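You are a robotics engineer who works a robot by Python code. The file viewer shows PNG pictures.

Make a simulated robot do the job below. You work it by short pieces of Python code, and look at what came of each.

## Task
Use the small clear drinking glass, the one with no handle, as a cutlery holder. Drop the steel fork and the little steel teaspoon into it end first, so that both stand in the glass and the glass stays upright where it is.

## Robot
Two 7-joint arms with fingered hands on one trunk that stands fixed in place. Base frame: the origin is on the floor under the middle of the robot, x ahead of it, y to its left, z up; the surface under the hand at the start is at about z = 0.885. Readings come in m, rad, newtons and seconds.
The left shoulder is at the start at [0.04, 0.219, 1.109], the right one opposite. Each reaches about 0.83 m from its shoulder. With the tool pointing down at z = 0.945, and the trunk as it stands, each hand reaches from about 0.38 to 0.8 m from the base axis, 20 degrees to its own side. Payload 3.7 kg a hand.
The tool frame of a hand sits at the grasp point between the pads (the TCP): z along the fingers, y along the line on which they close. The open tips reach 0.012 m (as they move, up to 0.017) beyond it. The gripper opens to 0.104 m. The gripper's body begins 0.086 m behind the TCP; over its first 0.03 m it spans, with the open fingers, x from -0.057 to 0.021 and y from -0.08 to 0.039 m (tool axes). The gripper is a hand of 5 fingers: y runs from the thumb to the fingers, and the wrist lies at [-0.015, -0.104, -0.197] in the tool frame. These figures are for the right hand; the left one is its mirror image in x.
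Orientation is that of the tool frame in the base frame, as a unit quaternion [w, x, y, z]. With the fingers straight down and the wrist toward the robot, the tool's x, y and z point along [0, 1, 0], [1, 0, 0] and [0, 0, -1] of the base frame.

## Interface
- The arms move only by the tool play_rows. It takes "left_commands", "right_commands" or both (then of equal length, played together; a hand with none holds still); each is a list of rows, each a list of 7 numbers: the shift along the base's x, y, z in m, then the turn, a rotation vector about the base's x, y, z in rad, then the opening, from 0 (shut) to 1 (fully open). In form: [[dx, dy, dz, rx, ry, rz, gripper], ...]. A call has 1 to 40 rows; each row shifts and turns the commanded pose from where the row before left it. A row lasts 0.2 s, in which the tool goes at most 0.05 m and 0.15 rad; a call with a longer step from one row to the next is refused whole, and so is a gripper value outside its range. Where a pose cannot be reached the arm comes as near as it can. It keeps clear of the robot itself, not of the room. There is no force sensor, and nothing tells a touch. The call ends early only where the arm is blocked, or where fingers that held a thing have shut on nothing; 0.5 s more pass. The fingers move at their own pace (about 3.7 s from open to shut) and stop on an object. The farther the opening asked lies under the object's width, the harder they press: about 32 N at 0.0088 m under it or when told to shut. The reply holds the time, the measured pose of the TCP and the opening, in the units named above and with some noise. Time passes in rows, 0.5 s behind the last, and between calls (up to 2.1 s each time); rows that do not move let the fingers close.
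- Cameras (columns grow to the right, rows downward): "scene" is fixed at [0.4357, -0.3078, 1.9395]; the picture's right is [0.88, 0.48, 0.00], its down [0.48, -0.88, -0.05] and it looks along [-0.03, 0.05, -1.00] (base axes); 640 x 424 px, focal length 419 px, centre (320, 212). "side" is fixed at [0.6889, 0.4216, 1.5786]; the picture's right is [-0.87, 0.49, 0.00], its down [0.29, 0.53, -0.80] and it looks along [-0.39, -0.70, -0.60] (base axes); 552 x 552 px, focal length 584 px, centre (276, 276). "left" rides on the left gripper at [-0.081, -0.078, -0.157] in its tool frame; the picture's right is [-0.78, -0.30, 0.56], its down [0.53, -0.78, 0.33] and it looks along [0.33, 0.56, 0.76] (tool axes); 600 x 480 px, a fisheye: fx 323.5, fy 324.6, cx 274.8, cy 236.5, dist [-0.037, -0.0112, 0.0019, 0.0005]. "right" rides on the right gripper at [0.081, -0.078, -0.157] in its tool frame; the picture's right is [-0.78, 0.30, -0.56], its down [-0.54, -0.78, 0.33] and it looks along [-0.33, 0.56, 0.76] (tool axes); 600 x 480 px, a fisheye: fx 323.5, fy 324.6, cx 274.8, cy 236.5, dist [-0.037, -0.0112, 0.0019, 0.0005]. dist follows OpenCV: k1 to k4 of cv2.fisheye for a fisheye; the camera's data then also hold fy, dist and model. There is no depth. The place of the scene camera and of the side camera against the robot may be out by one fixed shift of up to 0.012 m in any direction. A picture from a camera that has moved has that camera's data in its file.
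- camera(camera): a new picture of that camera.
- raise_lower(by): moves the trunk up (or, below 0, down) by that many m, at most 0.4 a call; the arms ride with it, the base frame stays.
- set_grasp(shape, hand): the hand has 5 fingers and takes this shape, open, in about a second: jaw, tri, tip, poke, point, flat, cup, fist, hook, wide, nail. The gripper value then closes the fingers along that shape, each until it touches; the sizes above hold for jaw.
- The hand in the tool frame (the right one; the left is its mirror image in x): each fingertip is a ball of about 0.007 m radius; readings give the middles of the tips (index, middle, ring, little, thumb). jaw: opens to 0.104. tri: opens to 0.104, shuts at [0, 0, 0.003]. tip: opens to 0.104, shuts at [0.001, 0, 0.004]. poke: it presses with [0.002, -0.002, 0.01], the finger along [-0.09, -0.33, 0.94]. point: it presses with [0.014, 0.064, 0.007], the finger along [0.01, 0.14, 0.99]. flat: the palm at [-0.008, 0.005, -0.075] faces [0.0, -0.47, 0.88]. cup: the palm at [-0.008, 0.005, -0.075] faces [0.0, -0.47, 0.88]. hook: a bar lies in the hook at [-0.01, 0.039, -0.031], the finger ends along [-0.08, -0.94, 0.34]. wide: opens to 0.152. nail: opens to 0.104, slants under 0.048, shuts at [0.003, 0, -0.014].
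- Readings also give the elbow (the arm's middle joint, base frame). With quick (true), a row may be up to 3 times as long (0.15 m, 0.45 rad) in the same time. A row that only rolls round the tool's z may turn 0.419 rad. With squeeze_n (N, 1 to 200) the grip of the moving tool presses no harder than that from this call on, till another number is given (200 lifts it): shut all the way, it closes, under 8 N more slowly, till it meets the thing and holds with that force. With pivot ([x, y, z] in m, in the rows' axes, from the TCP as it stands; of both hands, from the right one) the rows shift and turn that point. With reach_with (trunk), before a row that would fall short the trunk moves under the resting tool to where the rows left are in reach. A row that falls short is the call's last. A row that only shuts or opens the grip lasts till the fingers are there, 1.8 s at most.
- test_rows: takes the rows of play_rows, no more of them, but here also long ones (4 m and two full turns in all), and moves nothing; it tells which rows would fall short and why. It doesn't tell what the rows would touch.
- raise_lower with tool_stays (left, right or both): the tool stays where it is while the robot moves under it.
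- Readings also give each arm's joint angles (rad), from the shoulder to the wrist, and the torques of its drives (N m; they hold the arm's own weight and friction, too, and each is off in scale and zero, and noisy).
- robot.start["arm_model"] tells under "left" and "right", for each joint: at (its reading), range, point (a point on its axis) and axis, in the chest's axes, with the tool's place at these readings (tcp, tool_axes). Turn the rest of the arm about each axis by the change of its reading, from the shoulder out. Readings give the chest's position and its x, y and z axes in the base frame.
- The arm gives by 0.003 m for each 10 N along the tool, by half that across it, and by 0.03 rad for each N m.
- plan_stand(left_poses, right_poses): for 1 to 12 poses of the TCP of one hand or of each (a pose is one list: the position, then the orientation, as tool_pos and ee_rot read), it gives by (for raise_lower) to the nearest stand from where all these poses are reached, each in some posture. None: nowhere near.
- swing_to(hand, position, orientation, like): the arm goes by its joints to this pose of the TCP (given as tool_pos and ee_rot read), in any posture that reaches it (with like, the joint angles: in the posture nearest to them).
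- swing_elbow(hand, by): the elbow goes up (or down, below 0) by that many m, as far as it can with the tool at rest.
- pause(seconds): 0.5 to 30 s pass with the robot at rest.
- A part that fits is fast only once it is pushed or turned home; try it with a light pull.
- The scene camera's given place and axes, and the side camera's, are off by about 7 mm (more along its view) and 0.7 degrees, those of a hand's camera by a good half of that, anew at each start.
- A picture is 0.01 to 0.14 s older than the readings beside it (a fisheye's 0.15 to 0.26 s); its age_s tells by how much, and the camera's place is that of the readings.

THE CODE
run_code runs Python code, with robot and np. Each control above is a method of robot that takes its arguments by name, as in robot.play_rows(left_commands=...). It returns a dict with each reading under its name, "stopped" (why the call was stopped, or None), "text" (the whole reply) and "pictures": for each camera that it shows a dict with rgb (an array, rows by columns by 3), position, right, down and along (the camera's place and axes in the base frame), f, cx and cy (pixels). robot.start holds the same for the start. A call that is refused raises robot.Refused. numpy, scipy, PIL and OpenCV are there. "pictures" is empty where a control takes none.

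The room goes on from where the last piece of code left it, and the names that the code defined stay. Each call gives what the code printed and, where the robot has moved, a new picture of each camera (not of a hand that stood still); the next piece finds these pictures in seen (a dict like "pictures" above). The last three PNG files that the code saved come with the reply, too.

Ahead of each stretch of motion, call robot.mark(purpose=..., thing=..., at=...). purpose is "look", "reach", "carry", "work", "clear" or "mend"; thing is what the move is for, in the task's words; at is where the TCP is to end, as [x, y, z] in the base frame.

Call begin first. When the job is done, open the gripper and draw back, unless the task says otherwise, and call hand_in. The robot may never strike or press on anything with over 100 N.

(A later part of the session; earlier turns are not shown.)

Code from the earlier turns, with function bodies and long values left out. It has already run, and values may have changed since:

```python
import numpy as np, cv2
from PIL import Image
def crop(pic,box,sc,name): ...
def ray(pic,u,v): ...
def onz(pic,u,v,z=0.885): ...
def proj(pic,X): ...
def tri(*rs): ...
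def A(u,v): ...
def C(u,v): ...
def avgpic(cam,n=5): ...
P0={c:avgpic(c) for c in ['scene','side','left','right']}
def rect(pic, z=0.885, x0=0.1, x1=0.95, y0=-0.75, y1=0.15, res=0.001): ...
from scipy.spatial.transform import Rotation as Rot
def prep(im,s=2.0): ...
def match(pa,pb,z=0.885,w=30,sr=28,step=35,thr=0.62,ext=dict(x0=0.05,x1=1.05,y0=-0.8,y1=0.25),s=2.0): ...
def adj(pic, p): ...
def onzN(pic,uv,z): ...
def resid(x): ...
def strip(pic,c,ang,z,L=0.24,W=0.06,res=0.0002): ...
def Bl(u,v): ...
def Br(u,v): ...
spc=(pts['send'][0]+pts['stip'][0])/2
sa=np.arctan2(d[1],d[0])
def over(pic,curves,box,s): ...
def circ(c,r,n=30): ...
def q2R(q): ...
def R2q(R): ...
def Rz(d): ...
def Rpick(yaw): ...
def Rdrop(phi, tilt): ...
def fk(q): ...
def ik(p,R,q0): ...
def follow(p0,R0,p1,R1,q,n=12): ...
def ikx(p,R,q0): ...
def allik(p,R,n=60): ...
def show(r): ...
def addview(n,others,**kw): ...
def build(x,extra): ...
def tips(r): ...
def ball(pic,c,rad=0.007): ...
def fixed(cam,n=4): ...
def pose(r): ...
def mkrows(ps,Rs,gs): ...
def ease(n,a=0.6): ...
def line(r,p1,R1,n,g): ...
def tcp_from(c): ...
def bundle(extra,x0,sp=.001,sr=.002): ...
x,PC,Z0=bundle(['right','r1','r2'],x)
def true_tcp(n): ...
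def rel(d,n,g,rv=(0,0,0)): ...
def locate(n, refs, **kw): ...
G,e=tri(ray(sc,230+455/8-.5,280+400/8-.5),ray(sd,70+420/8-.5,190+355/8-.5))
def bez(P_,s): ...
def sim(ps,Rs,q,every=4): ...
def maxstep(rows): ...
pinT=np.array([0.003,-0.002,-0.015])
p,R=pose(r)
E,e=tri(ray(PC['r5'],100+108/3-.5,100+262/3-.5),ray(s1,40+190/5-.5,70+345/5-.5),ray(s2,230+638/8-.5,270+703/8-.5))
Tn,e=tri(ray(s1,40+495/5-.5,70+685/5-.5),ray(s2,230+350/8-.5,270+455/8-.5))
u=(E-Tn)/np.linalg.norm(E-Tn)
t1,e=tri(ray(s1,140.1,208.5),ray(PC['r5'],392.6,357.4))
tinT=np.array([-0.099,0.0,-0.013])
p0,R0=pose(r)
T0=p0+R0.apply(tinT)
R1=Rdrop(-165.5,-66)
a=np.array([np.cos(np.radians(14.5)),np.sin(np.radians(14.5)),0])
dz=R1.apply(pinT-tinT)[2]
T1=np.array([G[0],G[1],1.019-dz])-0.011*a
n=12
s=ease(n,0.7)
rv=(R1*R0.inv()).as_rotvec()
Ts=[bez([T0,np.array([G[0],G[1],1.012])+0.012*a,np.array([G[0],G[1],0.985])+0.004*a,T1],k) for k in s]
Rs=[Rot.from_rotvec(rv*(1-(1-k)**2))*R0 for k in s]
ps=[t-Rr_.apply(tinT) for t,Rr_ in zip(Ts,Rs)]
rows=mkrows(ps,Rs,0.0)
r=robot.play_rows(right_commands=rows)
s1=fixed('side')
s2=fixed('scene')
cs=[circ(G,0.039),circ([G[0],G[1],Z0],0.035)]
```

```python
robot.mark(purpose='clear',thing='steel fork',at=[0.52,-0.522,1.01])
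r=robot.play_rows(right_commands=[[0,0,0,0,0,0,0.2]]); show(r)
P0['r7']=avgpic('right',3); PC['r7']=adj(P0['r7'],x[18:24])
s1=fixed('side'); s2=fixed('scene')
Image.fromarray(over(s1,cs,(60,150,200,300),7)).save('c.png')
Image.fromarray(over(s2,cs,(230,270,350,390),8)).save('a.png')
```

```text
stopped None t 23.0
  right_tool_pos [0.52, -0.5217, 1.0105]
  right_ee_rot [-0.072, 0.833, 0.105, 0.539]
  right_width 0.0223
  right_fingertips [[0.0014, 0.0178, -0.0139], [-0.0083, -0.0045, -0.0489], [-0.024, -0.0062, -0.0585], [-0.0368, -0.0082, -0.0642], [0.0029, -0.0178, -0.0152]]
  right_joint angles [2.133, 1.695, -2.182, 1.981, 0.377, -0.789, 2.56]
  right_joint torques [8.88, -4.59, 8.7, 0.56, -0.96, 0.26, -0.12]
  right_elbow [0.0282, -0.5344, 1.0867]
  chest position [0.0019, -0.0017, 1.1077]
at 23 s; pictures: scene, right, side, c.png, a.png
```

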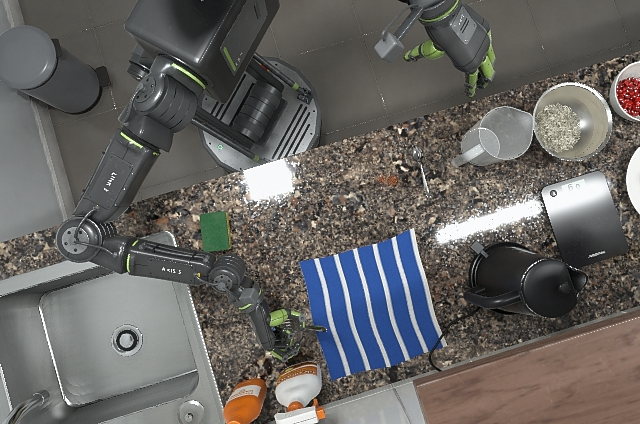

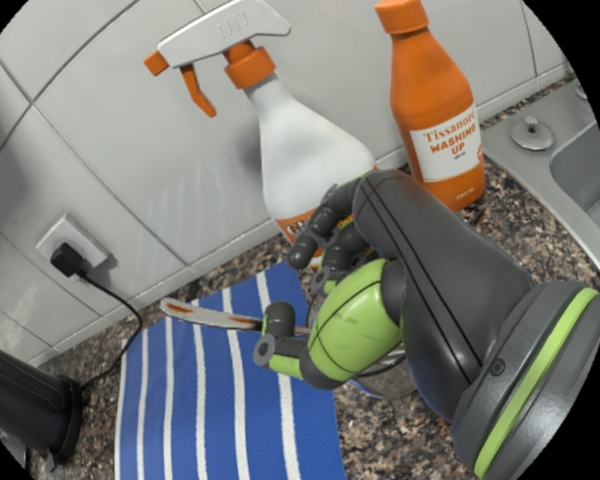

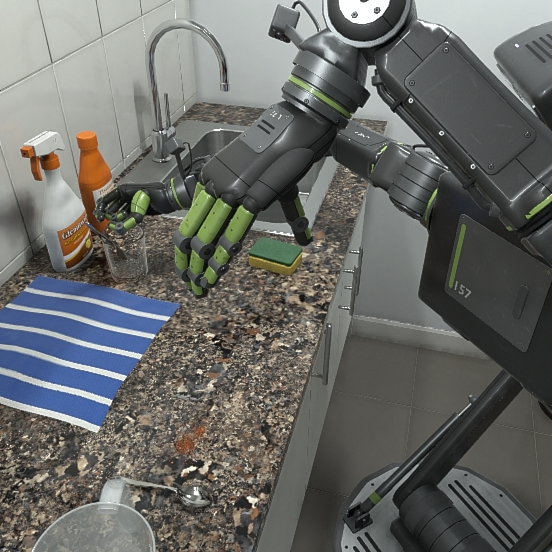

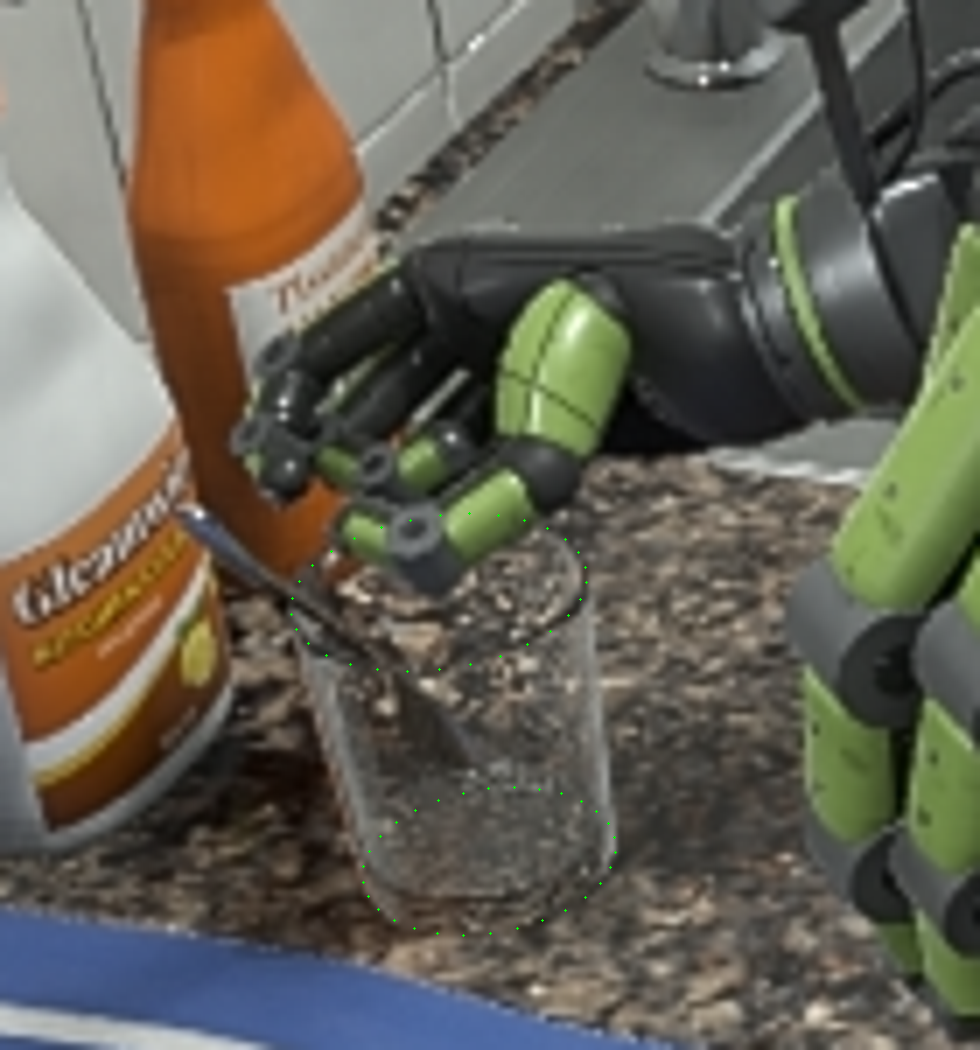

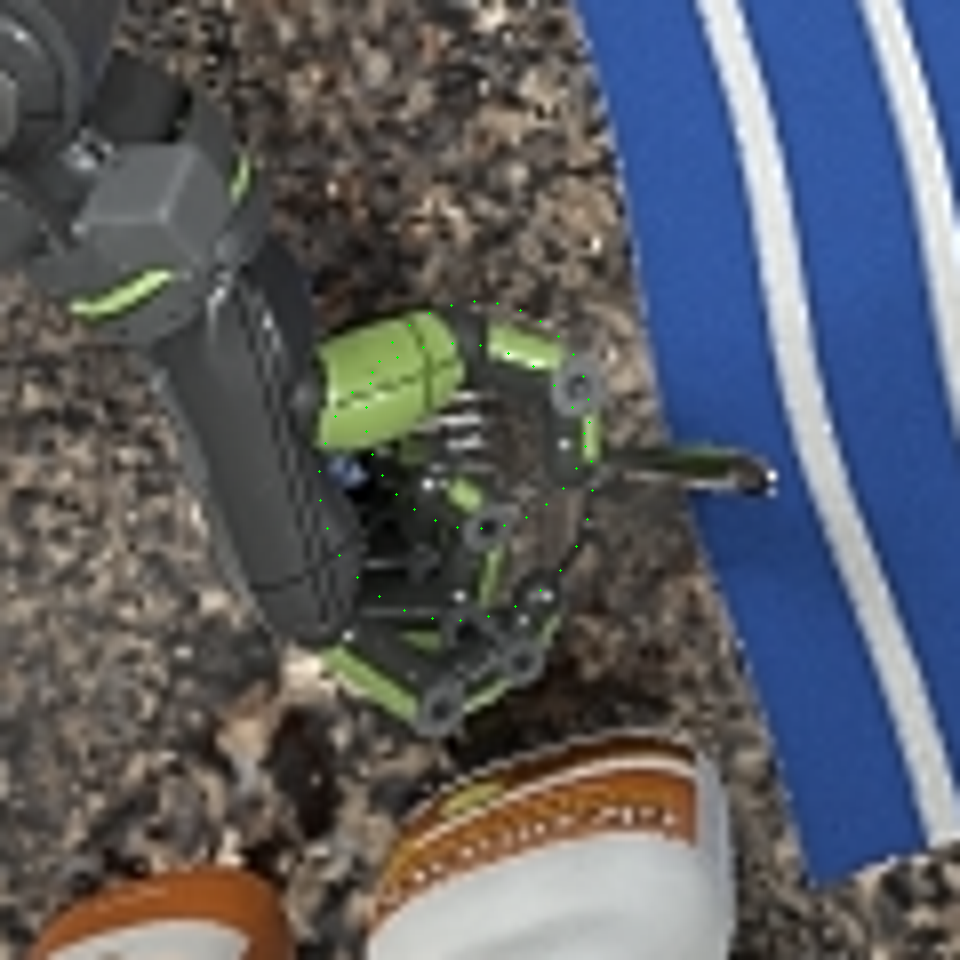

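```python
FE,e=tri(ray(PC['r7'],161,303),ray(s1,60+188/7-.5,150+512/7-.5),ray(s2,230+775/8-.5,270+478/8-.5)); print('fork end',FE,np.array(e),FE-G)
Image.fromarray(np.vstack([strip(PC[c],spc,sa,Z0+0.008,L=0.18,W=0.036,res=0.00015) for c in ['scene','side','left','r1','r2','r4']])).save('a.png')
def cr(pic,box,s): return over(pic,[],box,s)
Image.fromarray(np.vstack([np.hstack([cr(PC['scene'],(430,90,550,190),6),cr(PC['left'],(250,185,370,285),6)]),np.hstack([cr(PC['right'],(60,0,180,100),6),cr(PC['side'],(40,452,160,552),6)])])).save('b.png')
```

```text
fork end [ 0.5494 -0.4768  1.0537] [0.0017 0.0015 0.0008] [0.0698 0.0576 0.0781]
at 23 s; pictures: a.png, b.png
```

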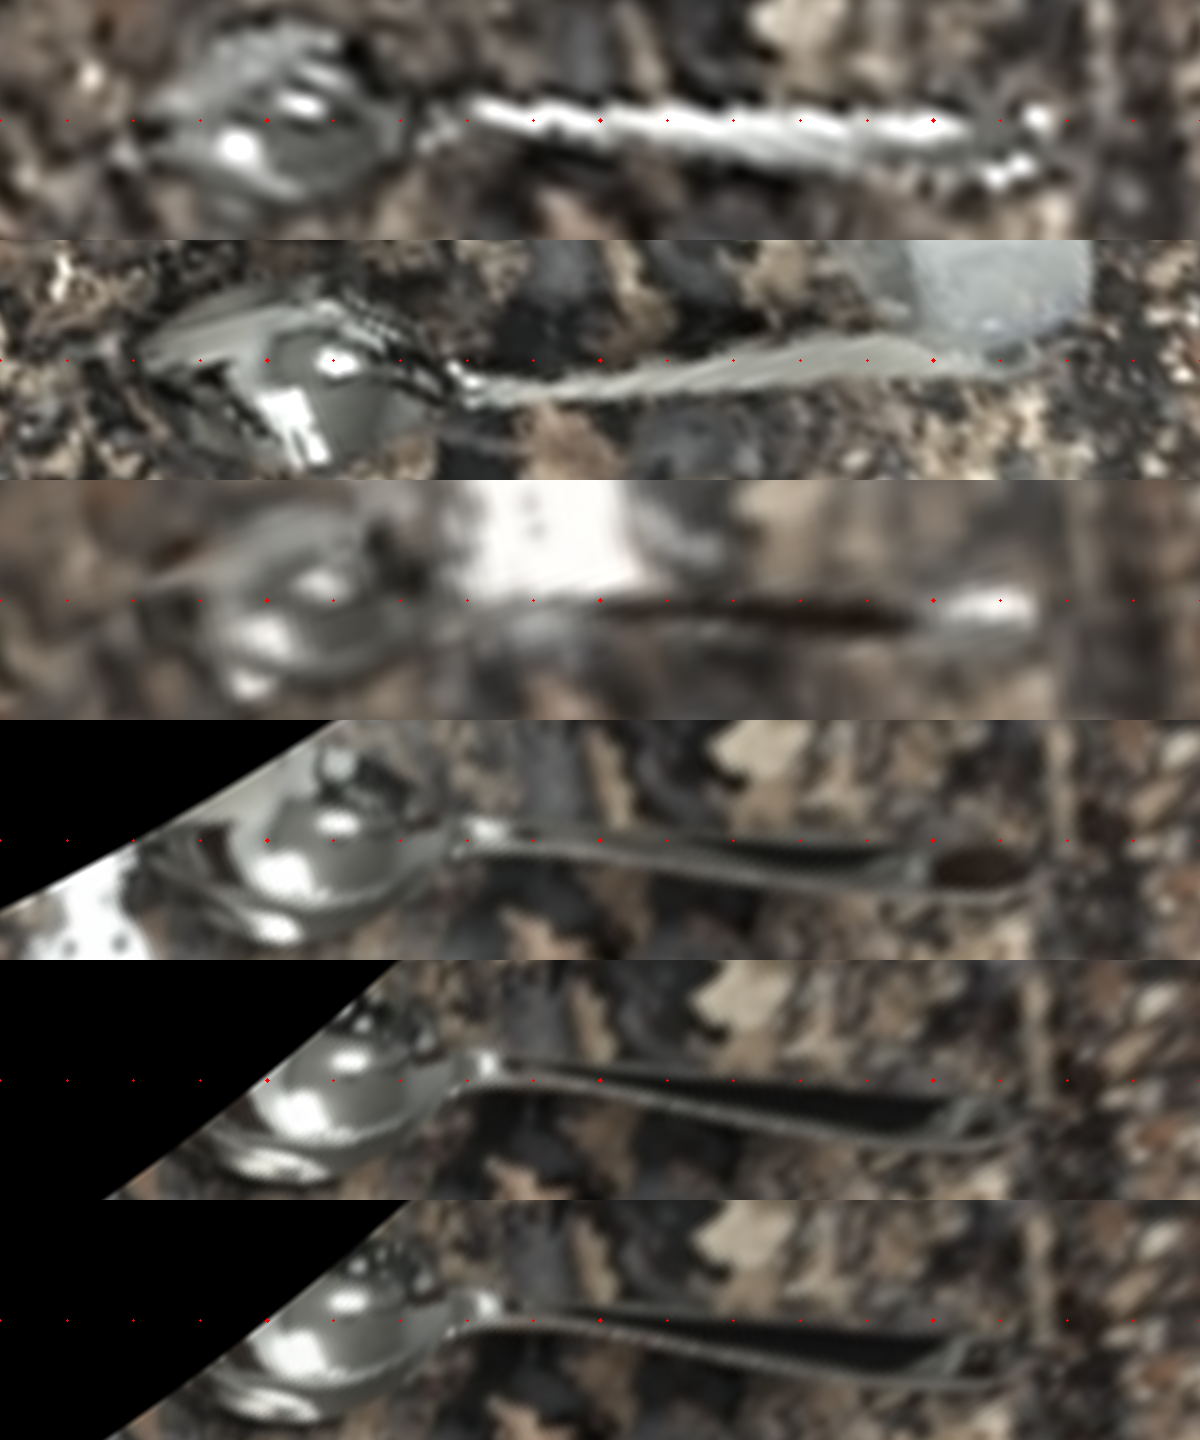

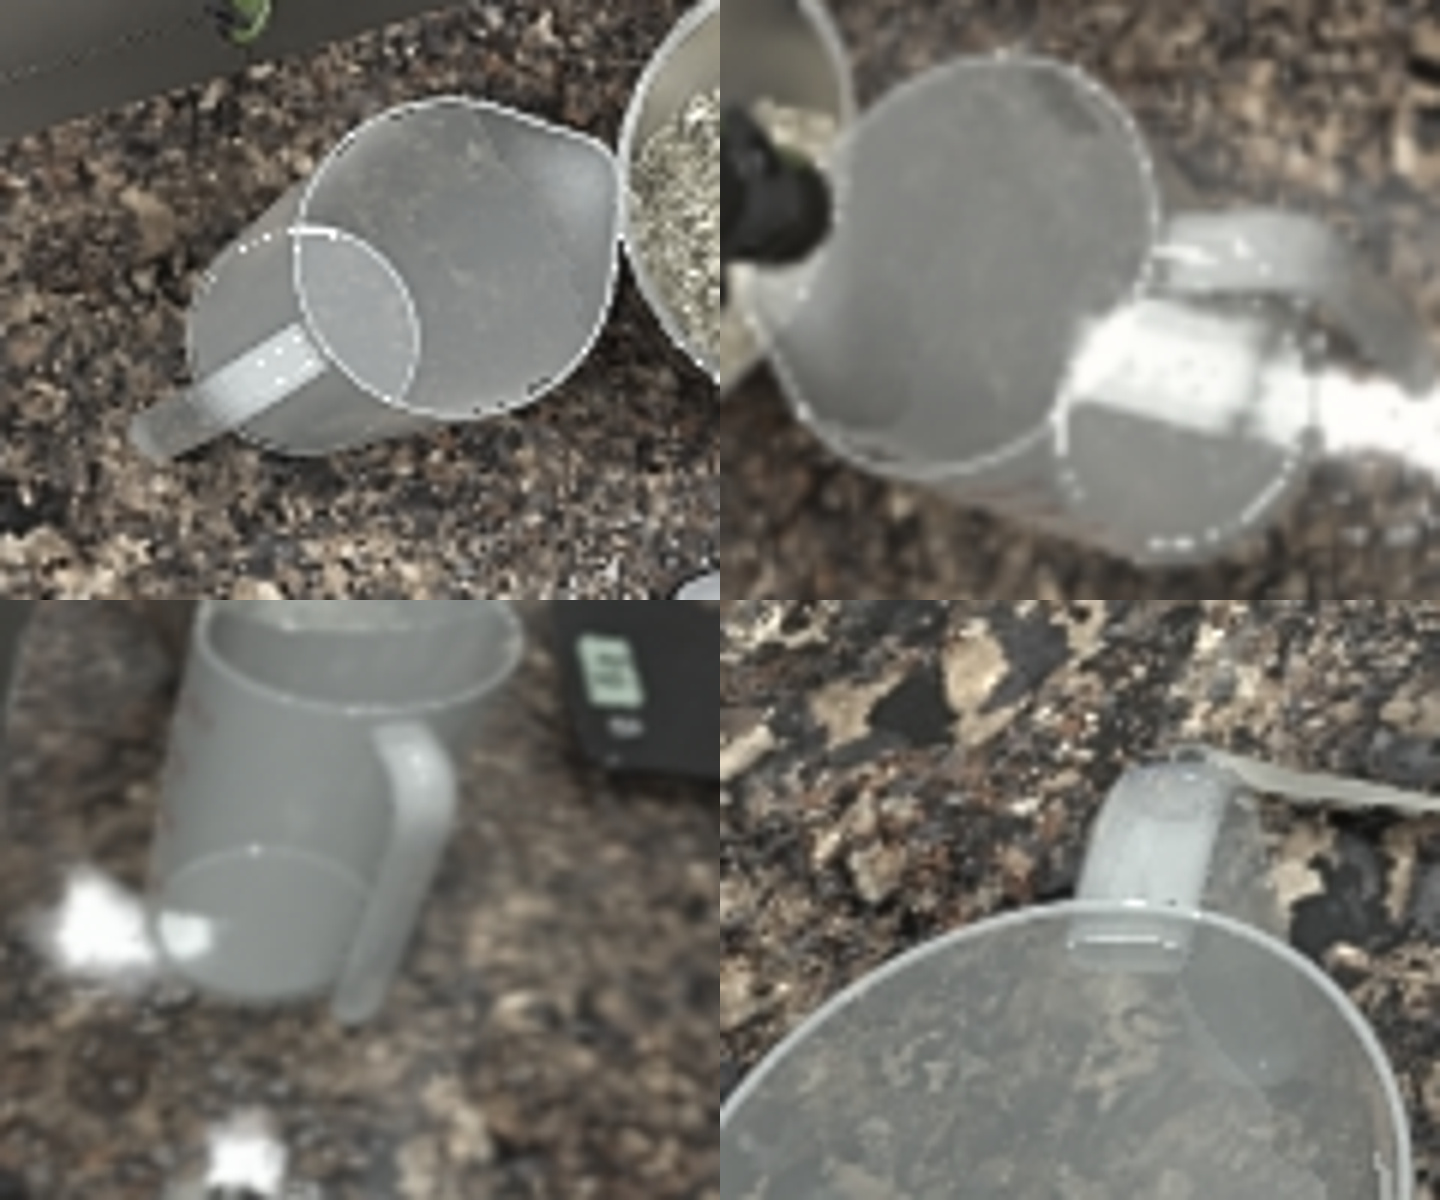

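```python
fs=lambda u,v: ray(PC['scene'],430+u/6-.5,90+v/6-.5)
fl=lambda u,v: ray(PC['left'],250+(u-720)/6-.5,185+v/6-.5)
fr=lambda u,v: ray(PC['right'],60+u/6-.5,(v-600)/6-.5)
fd=lambda u,v: ray(PC['side'],40+(u-720)/6-.5,452+(v-600)/6-.5)
es=np.array([np.cos(sa),np.sin(sa),0]); ns=np.array([-es[1],es[0],0])
J={}
for n,rs in [('handle bottom',(fs(140,445),fl(1425,380),fr(352,1020),fd(1275,1080))),('handle bend',(fs(215,405),fl(1320,262),fr(422,815),fd(1180,760))),('handle root',(fs(315,345),fl(1150,258),fr(398,728),fd(1128,945))),('base',(fs(303,340),fl(1185,425),fr(265,925))),('rim',(fs(457,257),fl(975,265),fr(362,640)))]:
    X,e=tri(*rs); J[n]=X; print(n,X,np.array(e),'s,t',round((X-spc)@es,4),round((X-spc)@ns,4))
# spoon handle heights
for s_,vs in [(-0.01,(393,838,1073,1316)),(0,(387,843,1080,1321)),(0.01,(375,850,1090,1330)),(0.02,(366,858,1100,1340)),(0.03,(360,865,1108,1348))]:
    rs=[]
    for c_,v,v0 in zip(['side','r1','r2','r4'],vs,(360,840,1080,1320)):
        X=np.array([spc[0],spc[1],Z0+0.008])+s_*es-(v-v0)*0.00015*ns; o=PC[c_]['position']; rs.append((o,(X-o)/np.linalg.norm(X-o)))
    A_=np.array([[1,(d@ns)/-d[2]] for o,d in rs]); b_=np.array([-(v-v0)*0.00015 for v,v0 in zip(vs,(360,840,1080,1320))])
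    t,h=np.linalg.lstsq(A_,b_,rcond=None)[0]; print(s_,'t',round(t,4),'h',round(h+.008,4))
# index knuckle in the tool frame
p,R=pose(r)
for n,a_,c_ in [('PIP',(440,708),(275,352)),('DIP',(520,660),(245,440)),('MCP',(310,635),(405,262)),('thumb IP',(578,385),(410,522))]:
    X,e=tri(ray(s2,230+a_[0]/8-.5,270+a_[1]/8-.5),ray(s1,60+c_[0]/7-.5,150+c_[1]/7-.5)); print(n,R.inv().apply(X-p),np.array(e))
```

```text
handle bottom [0.6536 0.0047 0.9132] [0.0018 0.0012 0.0013 0.0022] s,t 0.0022 0.0736
handle bend [0.6512 0.0008 1.012 ] [0.0011 0.0015 0.0015 0.002 ] s,t 0.0033 0.0692
handle root [0.6723 0.0363 1.0206] [0.0016 0.0024 0.0007 0.0007] s,t -0.0074 0.1091
base [0.7008 0.0852 0.8842] [0.0007 0.0023 0.0016] s,t -0.0225 0.1636
rim [0.7033 0.085  1.0217] [0.0034 0.0027 0.0018] s,t -0.0207 0.1653
-0.01 t -0.0021 h 0.013
0 t -0.0021 h 0.0114
0.01 t -0.0019 h 0.0087
0.02 t -0.0019 h 0.0062
0.03 t -0.0021 h 0.0043
PIP [ 0.0098  0.0469 -0.0385] [0.0001 0.0001]
DIP [ 0.0047  0.0341 -0.0159] [0.0008 0.0008]
MCP [ 0.0127  0.0315 -0.0791] [0.0019 0.0019]
thumb IP [ 0.0107 -0.0431 -0.0213] [0.0003 0.0003]
at 23 s; pictures: none, as the robot has not moved
```

```python
handpts=np.array([[0.003,0.018,-0.014],[0.005,0.034,-0.016],[0.010,0.047,-0.0385],[0.013,0.0315,-0.079],[0.003,-0.018,-0.015],[0.011,-0.043,-0.021],[0.012,-0.05,-0.055],[-0.009,0.0,-0.03],[-0.009,0.022,-0.03],[-0.027,0.0,-0.04],[-0.027,0.02,-0.035],[-0.041,-0.005,-0.048],[-0.045,0.015,-0.045],[-0.05,0.02,-0.08],[-0.05,-0.04,-0.12],[0.081,-0.078,-0.157],[-0.015,-0.104,-0.197]])
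def seg(a,b,n=15): return np.linspace(a,b,n)
obst={'fork':seg(np.array([G[0]+0.028,G[1]+0.023,0.976]),FE),'rim':circ(G,0.039),'jughandle':seg(J['handle bottom'],J['handle bend']),'jugrim':circ(J['rim'],0.058),'spray':np.vstack([seg([0.53,-0.66,1.14],[0.615,-0.6,1.14]),seg([0.555,-0.61,0.98],[0.565,-0.62,1.14])]),'left':np.array([[0.432,0.02,1.268],[0.55,0.014,1.267],[0.4145,-0.0617,1.41]])}
def clear(ps,Rs):
    for k,o in obst.items():
        d=[np.linalg.norm((p+R.apply(handpts))[:,None]-o[None],axis=2).min() for p,R in zip(ps,Rs)]; print(k,round(min(d),3),'at',int(np.argmin(d)),np.round(d[:8],3) if k=='fork' else '')
p0,R0=pose(r); phis=np.degrees(sa); Rs_=Rdrop(phis,0)
SG=np.array([spc[0],spc[1],0])+0.012*es-0.002*ns
p1=SG+0.003*es-0.002*ns; p1[2]=0.905
n=28; s=ease(n,0.75)
ps=[bez([p0,p0+[-0.06,-0.02,0.13],[0.46,-0.32,1.13],p1-0.05*ns+[0,0,0.11],p1],k) for k in s]
def sm(k,a=0,b=1,w=0.6): k=np.clip((k-a)/(b-a),0,1); return (1-w)*k+w*(3*k*k-2*k**3)
tt=np.linspace(0,1,n+1)
Rerr=(R0*Rdrop(-165.5,-66).inv()).as_rotvec()
Rs=[Rot.from_rotvec(Rerr*(1-k))*Rdrop(-165.5+(phis+165.5)*sm(k,0.1,0.87),-66*(1-sm(k,0.04,0.7))) for k in tt]
rows=mkrows(ps,Rs,[0.2]*12+[0.17]*(n-12)); print(maxstep(rows)); sim(ps,Rs,np.array(r['right_joint angles'])); clear(ps,Rs)
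print(robot.test_rows(right_commands=rows+[[0,0,-0.026,0,0,0,0.17]])['text'])
```

```text
(np.float64(0.03640386785409083), np.float64(0.14736547059466024))
0 [ 0.52  -0.522  1.01 ] [ 2.13  1.69 -2.19  1.97  0.37 -0.78  2.57] 0.0 elb [ 0.03 -0.54  1.09] wr [ 0.31 -0.47  1.08]
4 [ 0.504 -0.52   1.046] [ 2.18  1.72 -2.02  1.98  0.72 -0.89  2.16] 0.0 elb [ 0.02 -0.54  1.09] wr [ 0.3  -0.48  1.13]
8 [ 0.486 -0.479  1.086] [ 2.26  1.64 -1.86  1.89  1.24 -1.1   1.49] 0.0 elb [ 0.04 -0.54  1.1 ] wr [ 0.31 -0.48  1.22]
12 [ 0.489 -0.38   1.095] [ 2.27  1.39 -1.84  1.84  1.51 -1.24  1.09] 0.0 elb [ 0.1  -0.53  1.16] wr [ 0.35 -0.42  1.27]
16 [ 0.519 -0.249  1.06 ] [ 2.15  1.03 -1.85  1.8   1.57 -1.15  0.83] 0.0 elb [ 0.19 -0.48  1.2 ] wr [ 0.42 -0.3   1.25]
20 [ 0.561 -0.137  0.999] [ 1.96  0.71 -1.85  1.65  1.56 -0.95  0.52] 0.0 elb [ 0.28 -0.41  1.2 ] wr [ 0.47 -0.2   1.2 ]
24 [ 0.594 -0.076  0.939] [ 1.76  0.53 -1.79  1.4   1.69 -0.84  0.11] 0.0 elb [ 0.32 -0.36  1.16] wr [ 0.53 -0.16  1.14]
28 [ 0.607 -0.059  0.905] [ 1.69  0.46 -1.8   1.31  1.67 -0.79  0.08] 0.0 elb [ 0.33 -0.34  1.14] wr [ 0.54 -0.14  1.1 ]
fork 0.026 at 0 [0.026 0.032 0.04  0.049 0.058 0.068 0.076 0.077]
rim 0.021 at 0 
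jughandle 0.03 at 28 
jugrim 0.09 at 28 
spray 0.068 at 0 
left 0.166 at 20 
every row is in reach
right fingertips at the last pose, as now bent (base frame): [[0.618, -0.045, 0.892], [0.609, -0.068, 0.926], [0.62, -0.081, 0.936], [0.627, -0.091, 0.942], [0.591, -0.07, 0.893]]
at 23 s; pictures: scene, side
```

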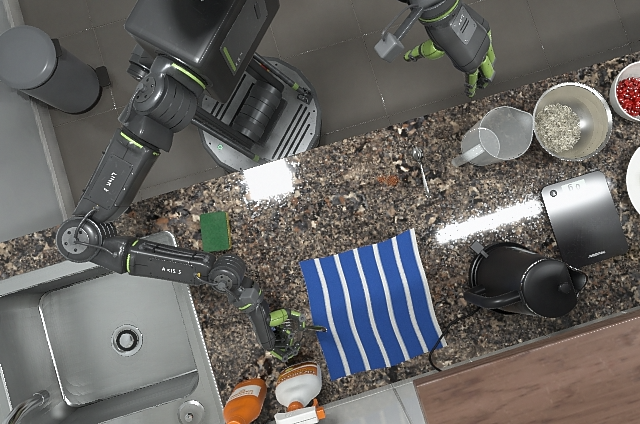

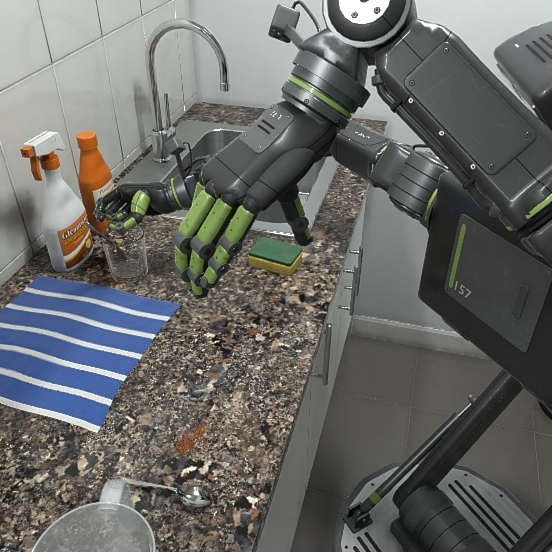

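```python
robot.mark(purpose='reach',thing='little steel teaspoon',at=[float(SG[0]),float(SG[1]),0.88])
r=robot.play_rows(right_commands=rows); show(r)
P0['r8']=avgpic('right',4)
locate('r8',['scene','side','left','r1','r2'],step=25,w=24,s=1.5,sr=12)
p,R=true_tcp('r8'); mid=p+R.apply([0.0025,0,-0.014]); print(p,'mid s,t,h',(mid-spc)@es,(mid-spc)@ns,mid[2]-Z0)
T=p+R.apply(np.array(r['right_fingertips']))
s1=fixed('side'); s2=fixed('scene')
Image.fromarray(np.hstack([over(s1,cs,(70,190,170,300),7),over(s2,cs,(250,270,350,380),7)])).save('c.png')
Image.fromarray(over(PC['r8'],[ball(PC['r8'],T[0]),ball(PC['r8'],T[4])],(140,160,380,390),5)).save('b.png')
Image.fromarray(np.vstack([strip(PC[c],spc,sa,Z0+0.008,L=0.18,W=0.036,res=0.00015) for c in ['side','r1','r8']])).save('a.png')
```

```text
stopped None t 29.9
  right_tool_pos [0.6069, -0.0594, 0.9047]
  right_ee_rot [-0.001, 0.388, 0.922, -0.002]
  right_width 0.0172
  right_fingertips [[0.003, 0.0164, -0.0145], [-0.0094, -0.0045, -0.0473], [-0.0252, -0.0071, -0.0566], [-0.0364, -0.0078, -0.062], [0.003, -0.0169, -0.0156]]
  right_joint angles [1.695, 0.468, -1.796, 1.323, 1.672, -0.792, 0.08]
  right_joint torques [25.65, 0.53, 8.34, -0.87, 0.05, 0.63, -0.07]
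  right_elbow [0.3295, -0.3419, 1.1424]
  chest position [0.0036, -0.0013, 1.1075]
r8 {'scene': 52, 'side': 38, 'left': 70, 'r1': 35, 'r2': 28} [-0.0005 -0.001   0.0016 -0.0004 -0.0018  0.0005]
[ 0.6077 -0.0574  0.9038] mid s,t,h 0.012167728047349984 -0.0026071657352678885 0.03258173804523057
at 30 s; pictures: scene, right, side, c.png, b.png, a.png
```

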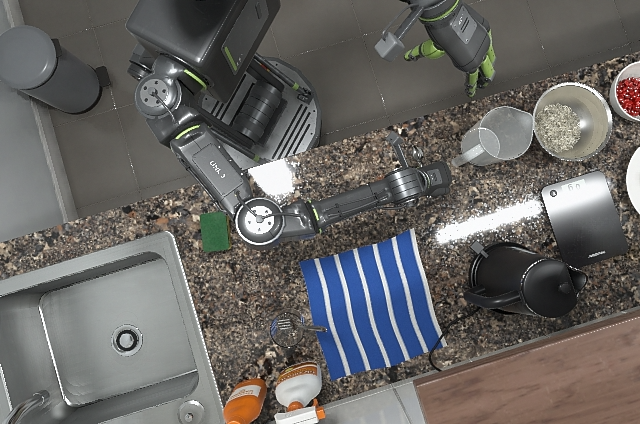

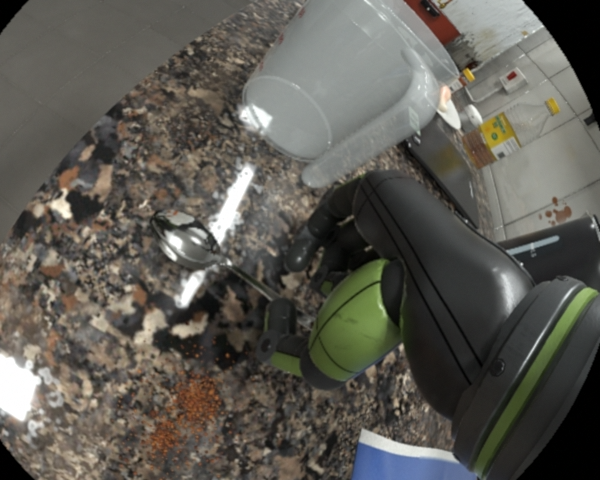

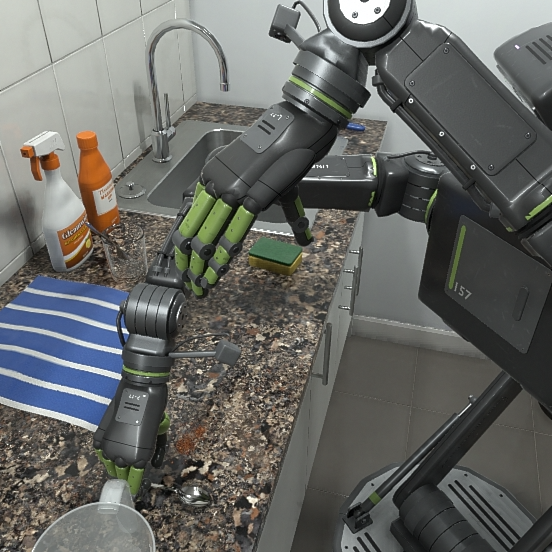

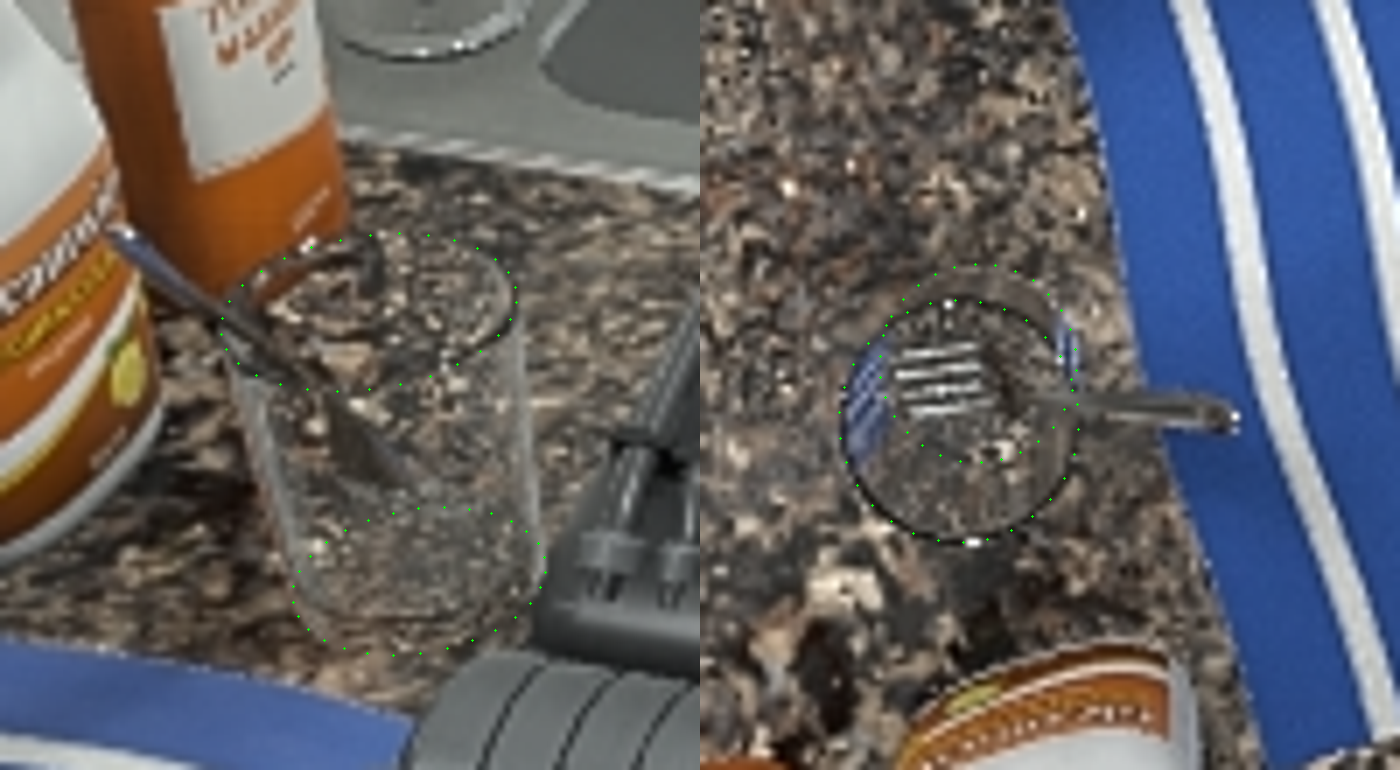

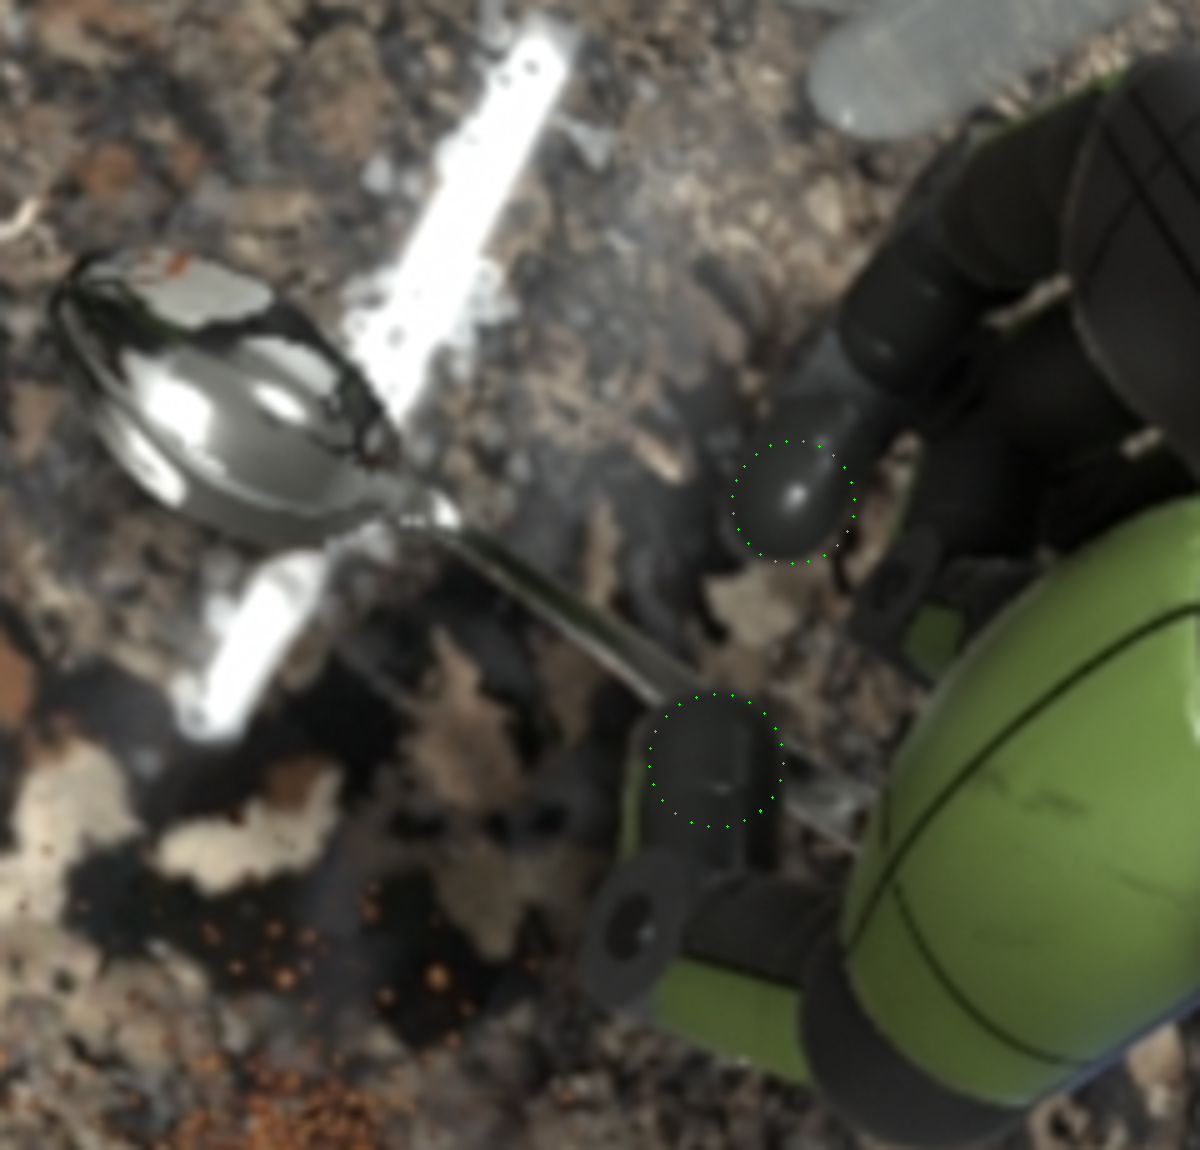

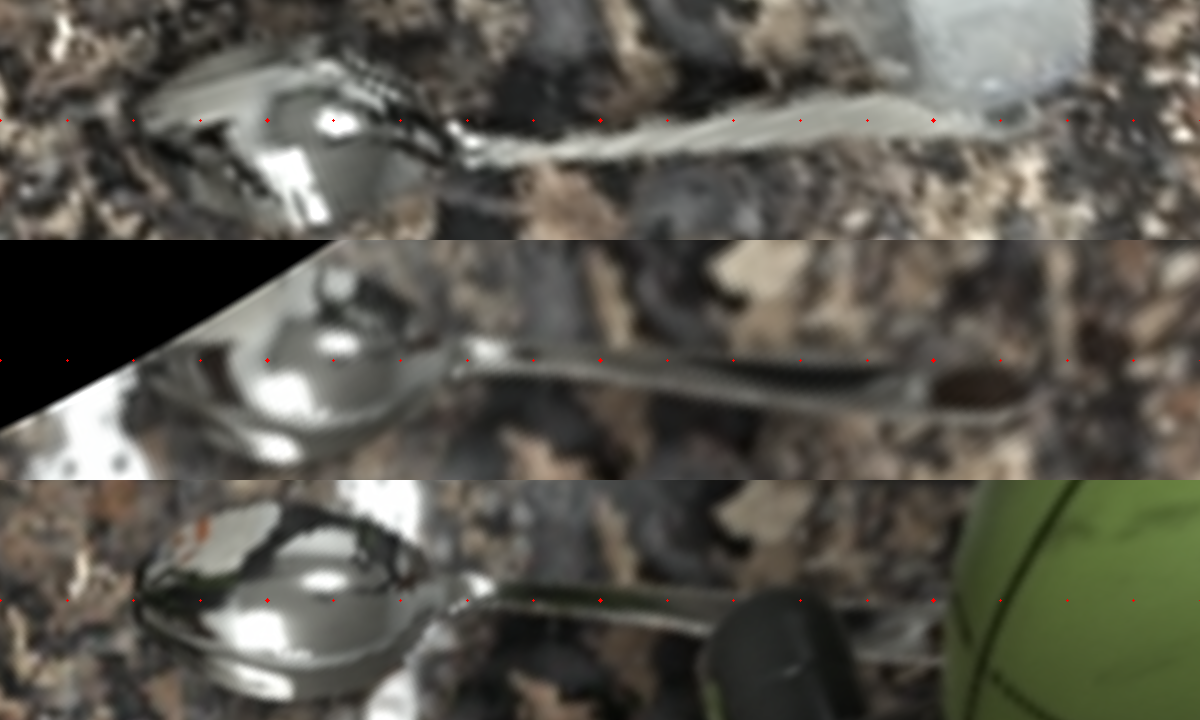

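```python
d=0.001*ns
g=0.17
rows=[[d[0]/2,d[1]/2,-0.007,0,0,0,g],[d[0]/2,d[1]/2,-0.0085,0,0,0,g],[0,0,-0.0055,0,0,0,g],[0,0,-0.0025,0,0,0,g]]
r=robot.play_rows(right_commands=rows); show(r)
P0['r9']=avgpic('right',4)
locate('r9',['scene','side','left','r8'],step=25,w=24,s=1.5,sr=12)
p,R=true_tcp('r9'); mid=p+R.apply([0.0025,0,-0.014]); print(p,'mid s,t,h',(mid-spc)@es,(mid-spc)@ns,mid[2]-Z0)
T=p+R.apply(np.array(r['right_fingertips']))
Image.fromarray(over(PC['r9'],[ball(PC['r9'],T[0]),ball(PC['r9'],T[4])],(200,190,380,390),6)).save('b.png')
```

```text
stopped None t 31.0
  right_tool_pos [0.6074, -0.0582, 0.8788]
  right_ee_rot [-0.002, 0.387, 0.922, -0.001]
  right_width 0.0172
  right_fingertips [[0.003, 0.0164, -0.0145], [-0.0094, -0.0045, -0.0473], [-0.0252, -0.0071, -0.0566], [-0.0364, -0.0078, -0.062], [0.003, -0.0169, -0.0156]]
  right_joint angles [1.651, 0.459, -1.803, 1.312, 1.641, -0.757, 0.084]
  right_joint torques [26.1, 0.74, 7.96, -0.34, -0.11, 0.72, -0.03]
  right_elbow [0.3327, -0.3426, 1.1311]
  chest position [0.0037, -0.0012, 1.1075]
r9 {'scene': 44, 'side': 32, 'left': 67, 'r8': 61} [ 0.0024 -0.0008  0.0014 -0.0003 -0.0033  0.0005]
[ 0.6089 -0.0573  0.8806] mid s,t,h 0.013002627555582845 -0.0015914247590667996 0.009391788031796855
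at 31 s; pictures: scene, right, side, b.png
```

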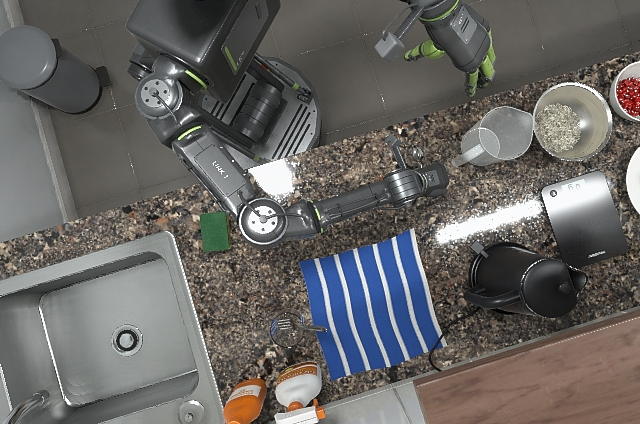

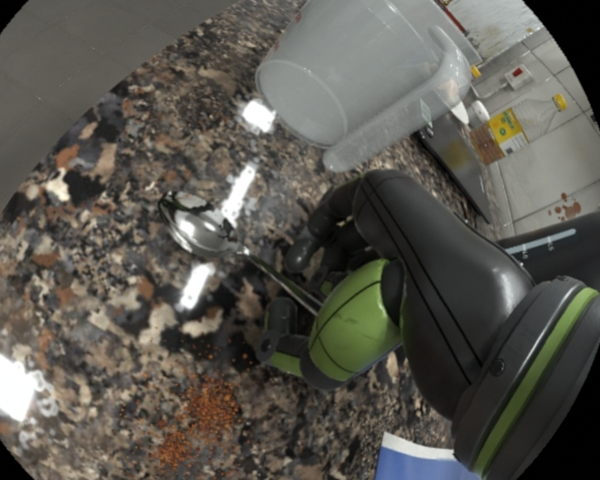

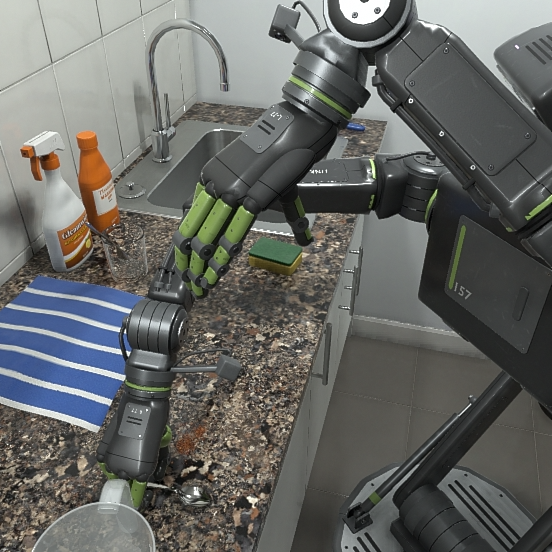

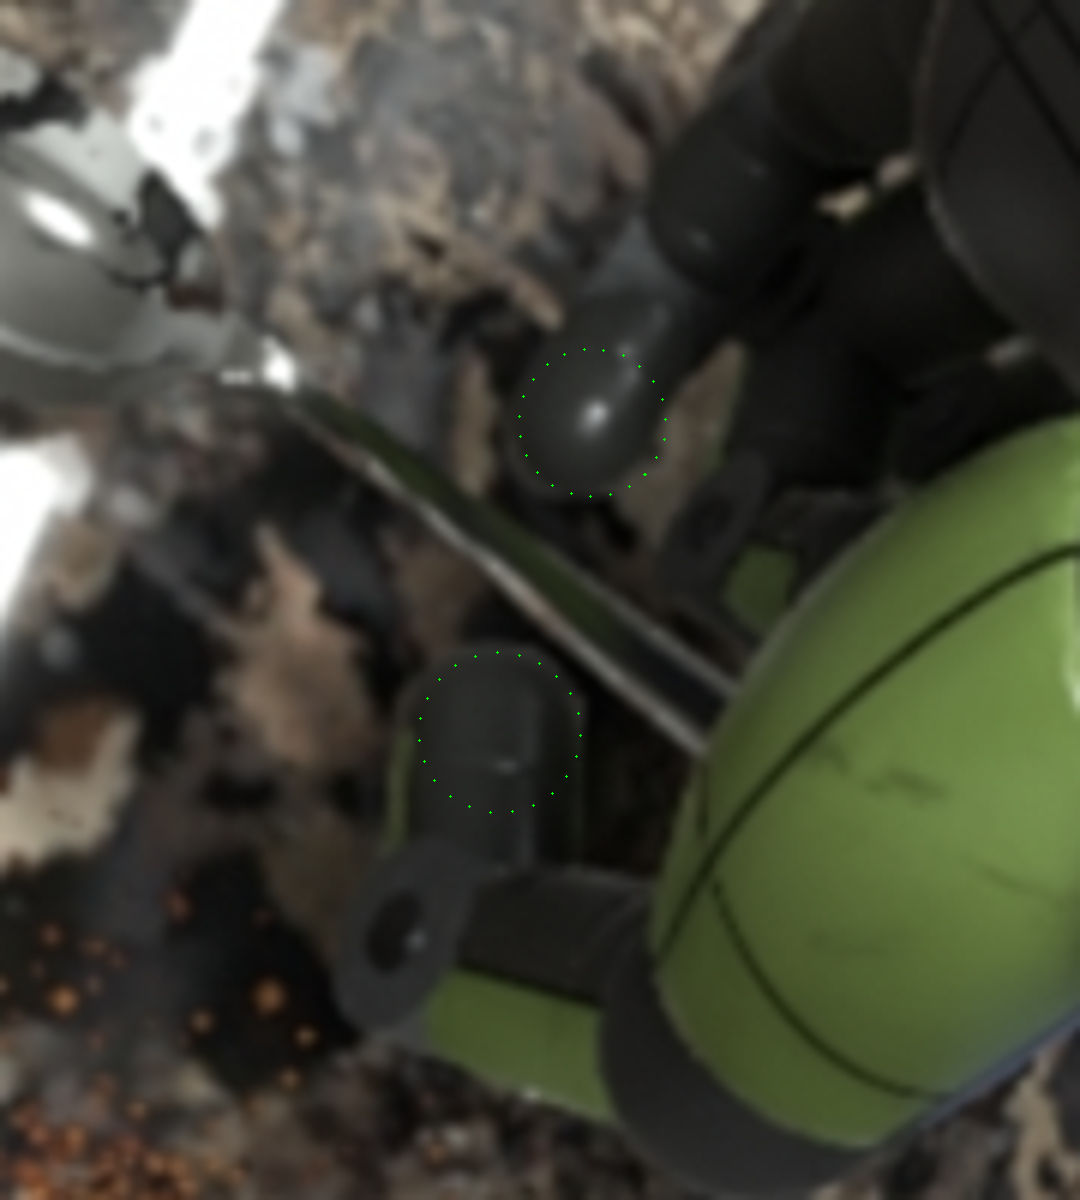

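```python
r=robot.play_rows(right_commands=[[0,0,-0.0008,0,0,0,0.0],[0,0,0,0,0,0,0.0]],squeeze_n=7); show(r)
c=avgpic('right',3); crop(c,(140,160,380,390),5,'b.png')
```

```text
stopped None t 32.7
  right_tool_pos [0.6077, -0.06, 0.8781]
  right_ee_rot [-0.002, 0.387, 0.922, -0.001]
  right_width 0.0021
  right_fingertips [[0.0044, 0.0047, -0.0149], [-0.0077, -0.0037, -0.0537], [-0.0255, -0.007, -0.0616], [-0.0365, -0.0068, -0.0675], [0.0032, -0.0115, -0.0167]]
  right_joint angles [1.649, 0.459, -1.803, 1.309, 1.642, -0.757, 0.079]
  right_joint torques [26.39, 0.6, 8.2, -0.79, 0.01, 0.58, -0.07]
  right_elbow [0.3327, -0.3426, 1.1311]
  chest position [0.0035, -0.0013, 1.1075]
at 33 s; pictures: scene, right, side, b.png
```

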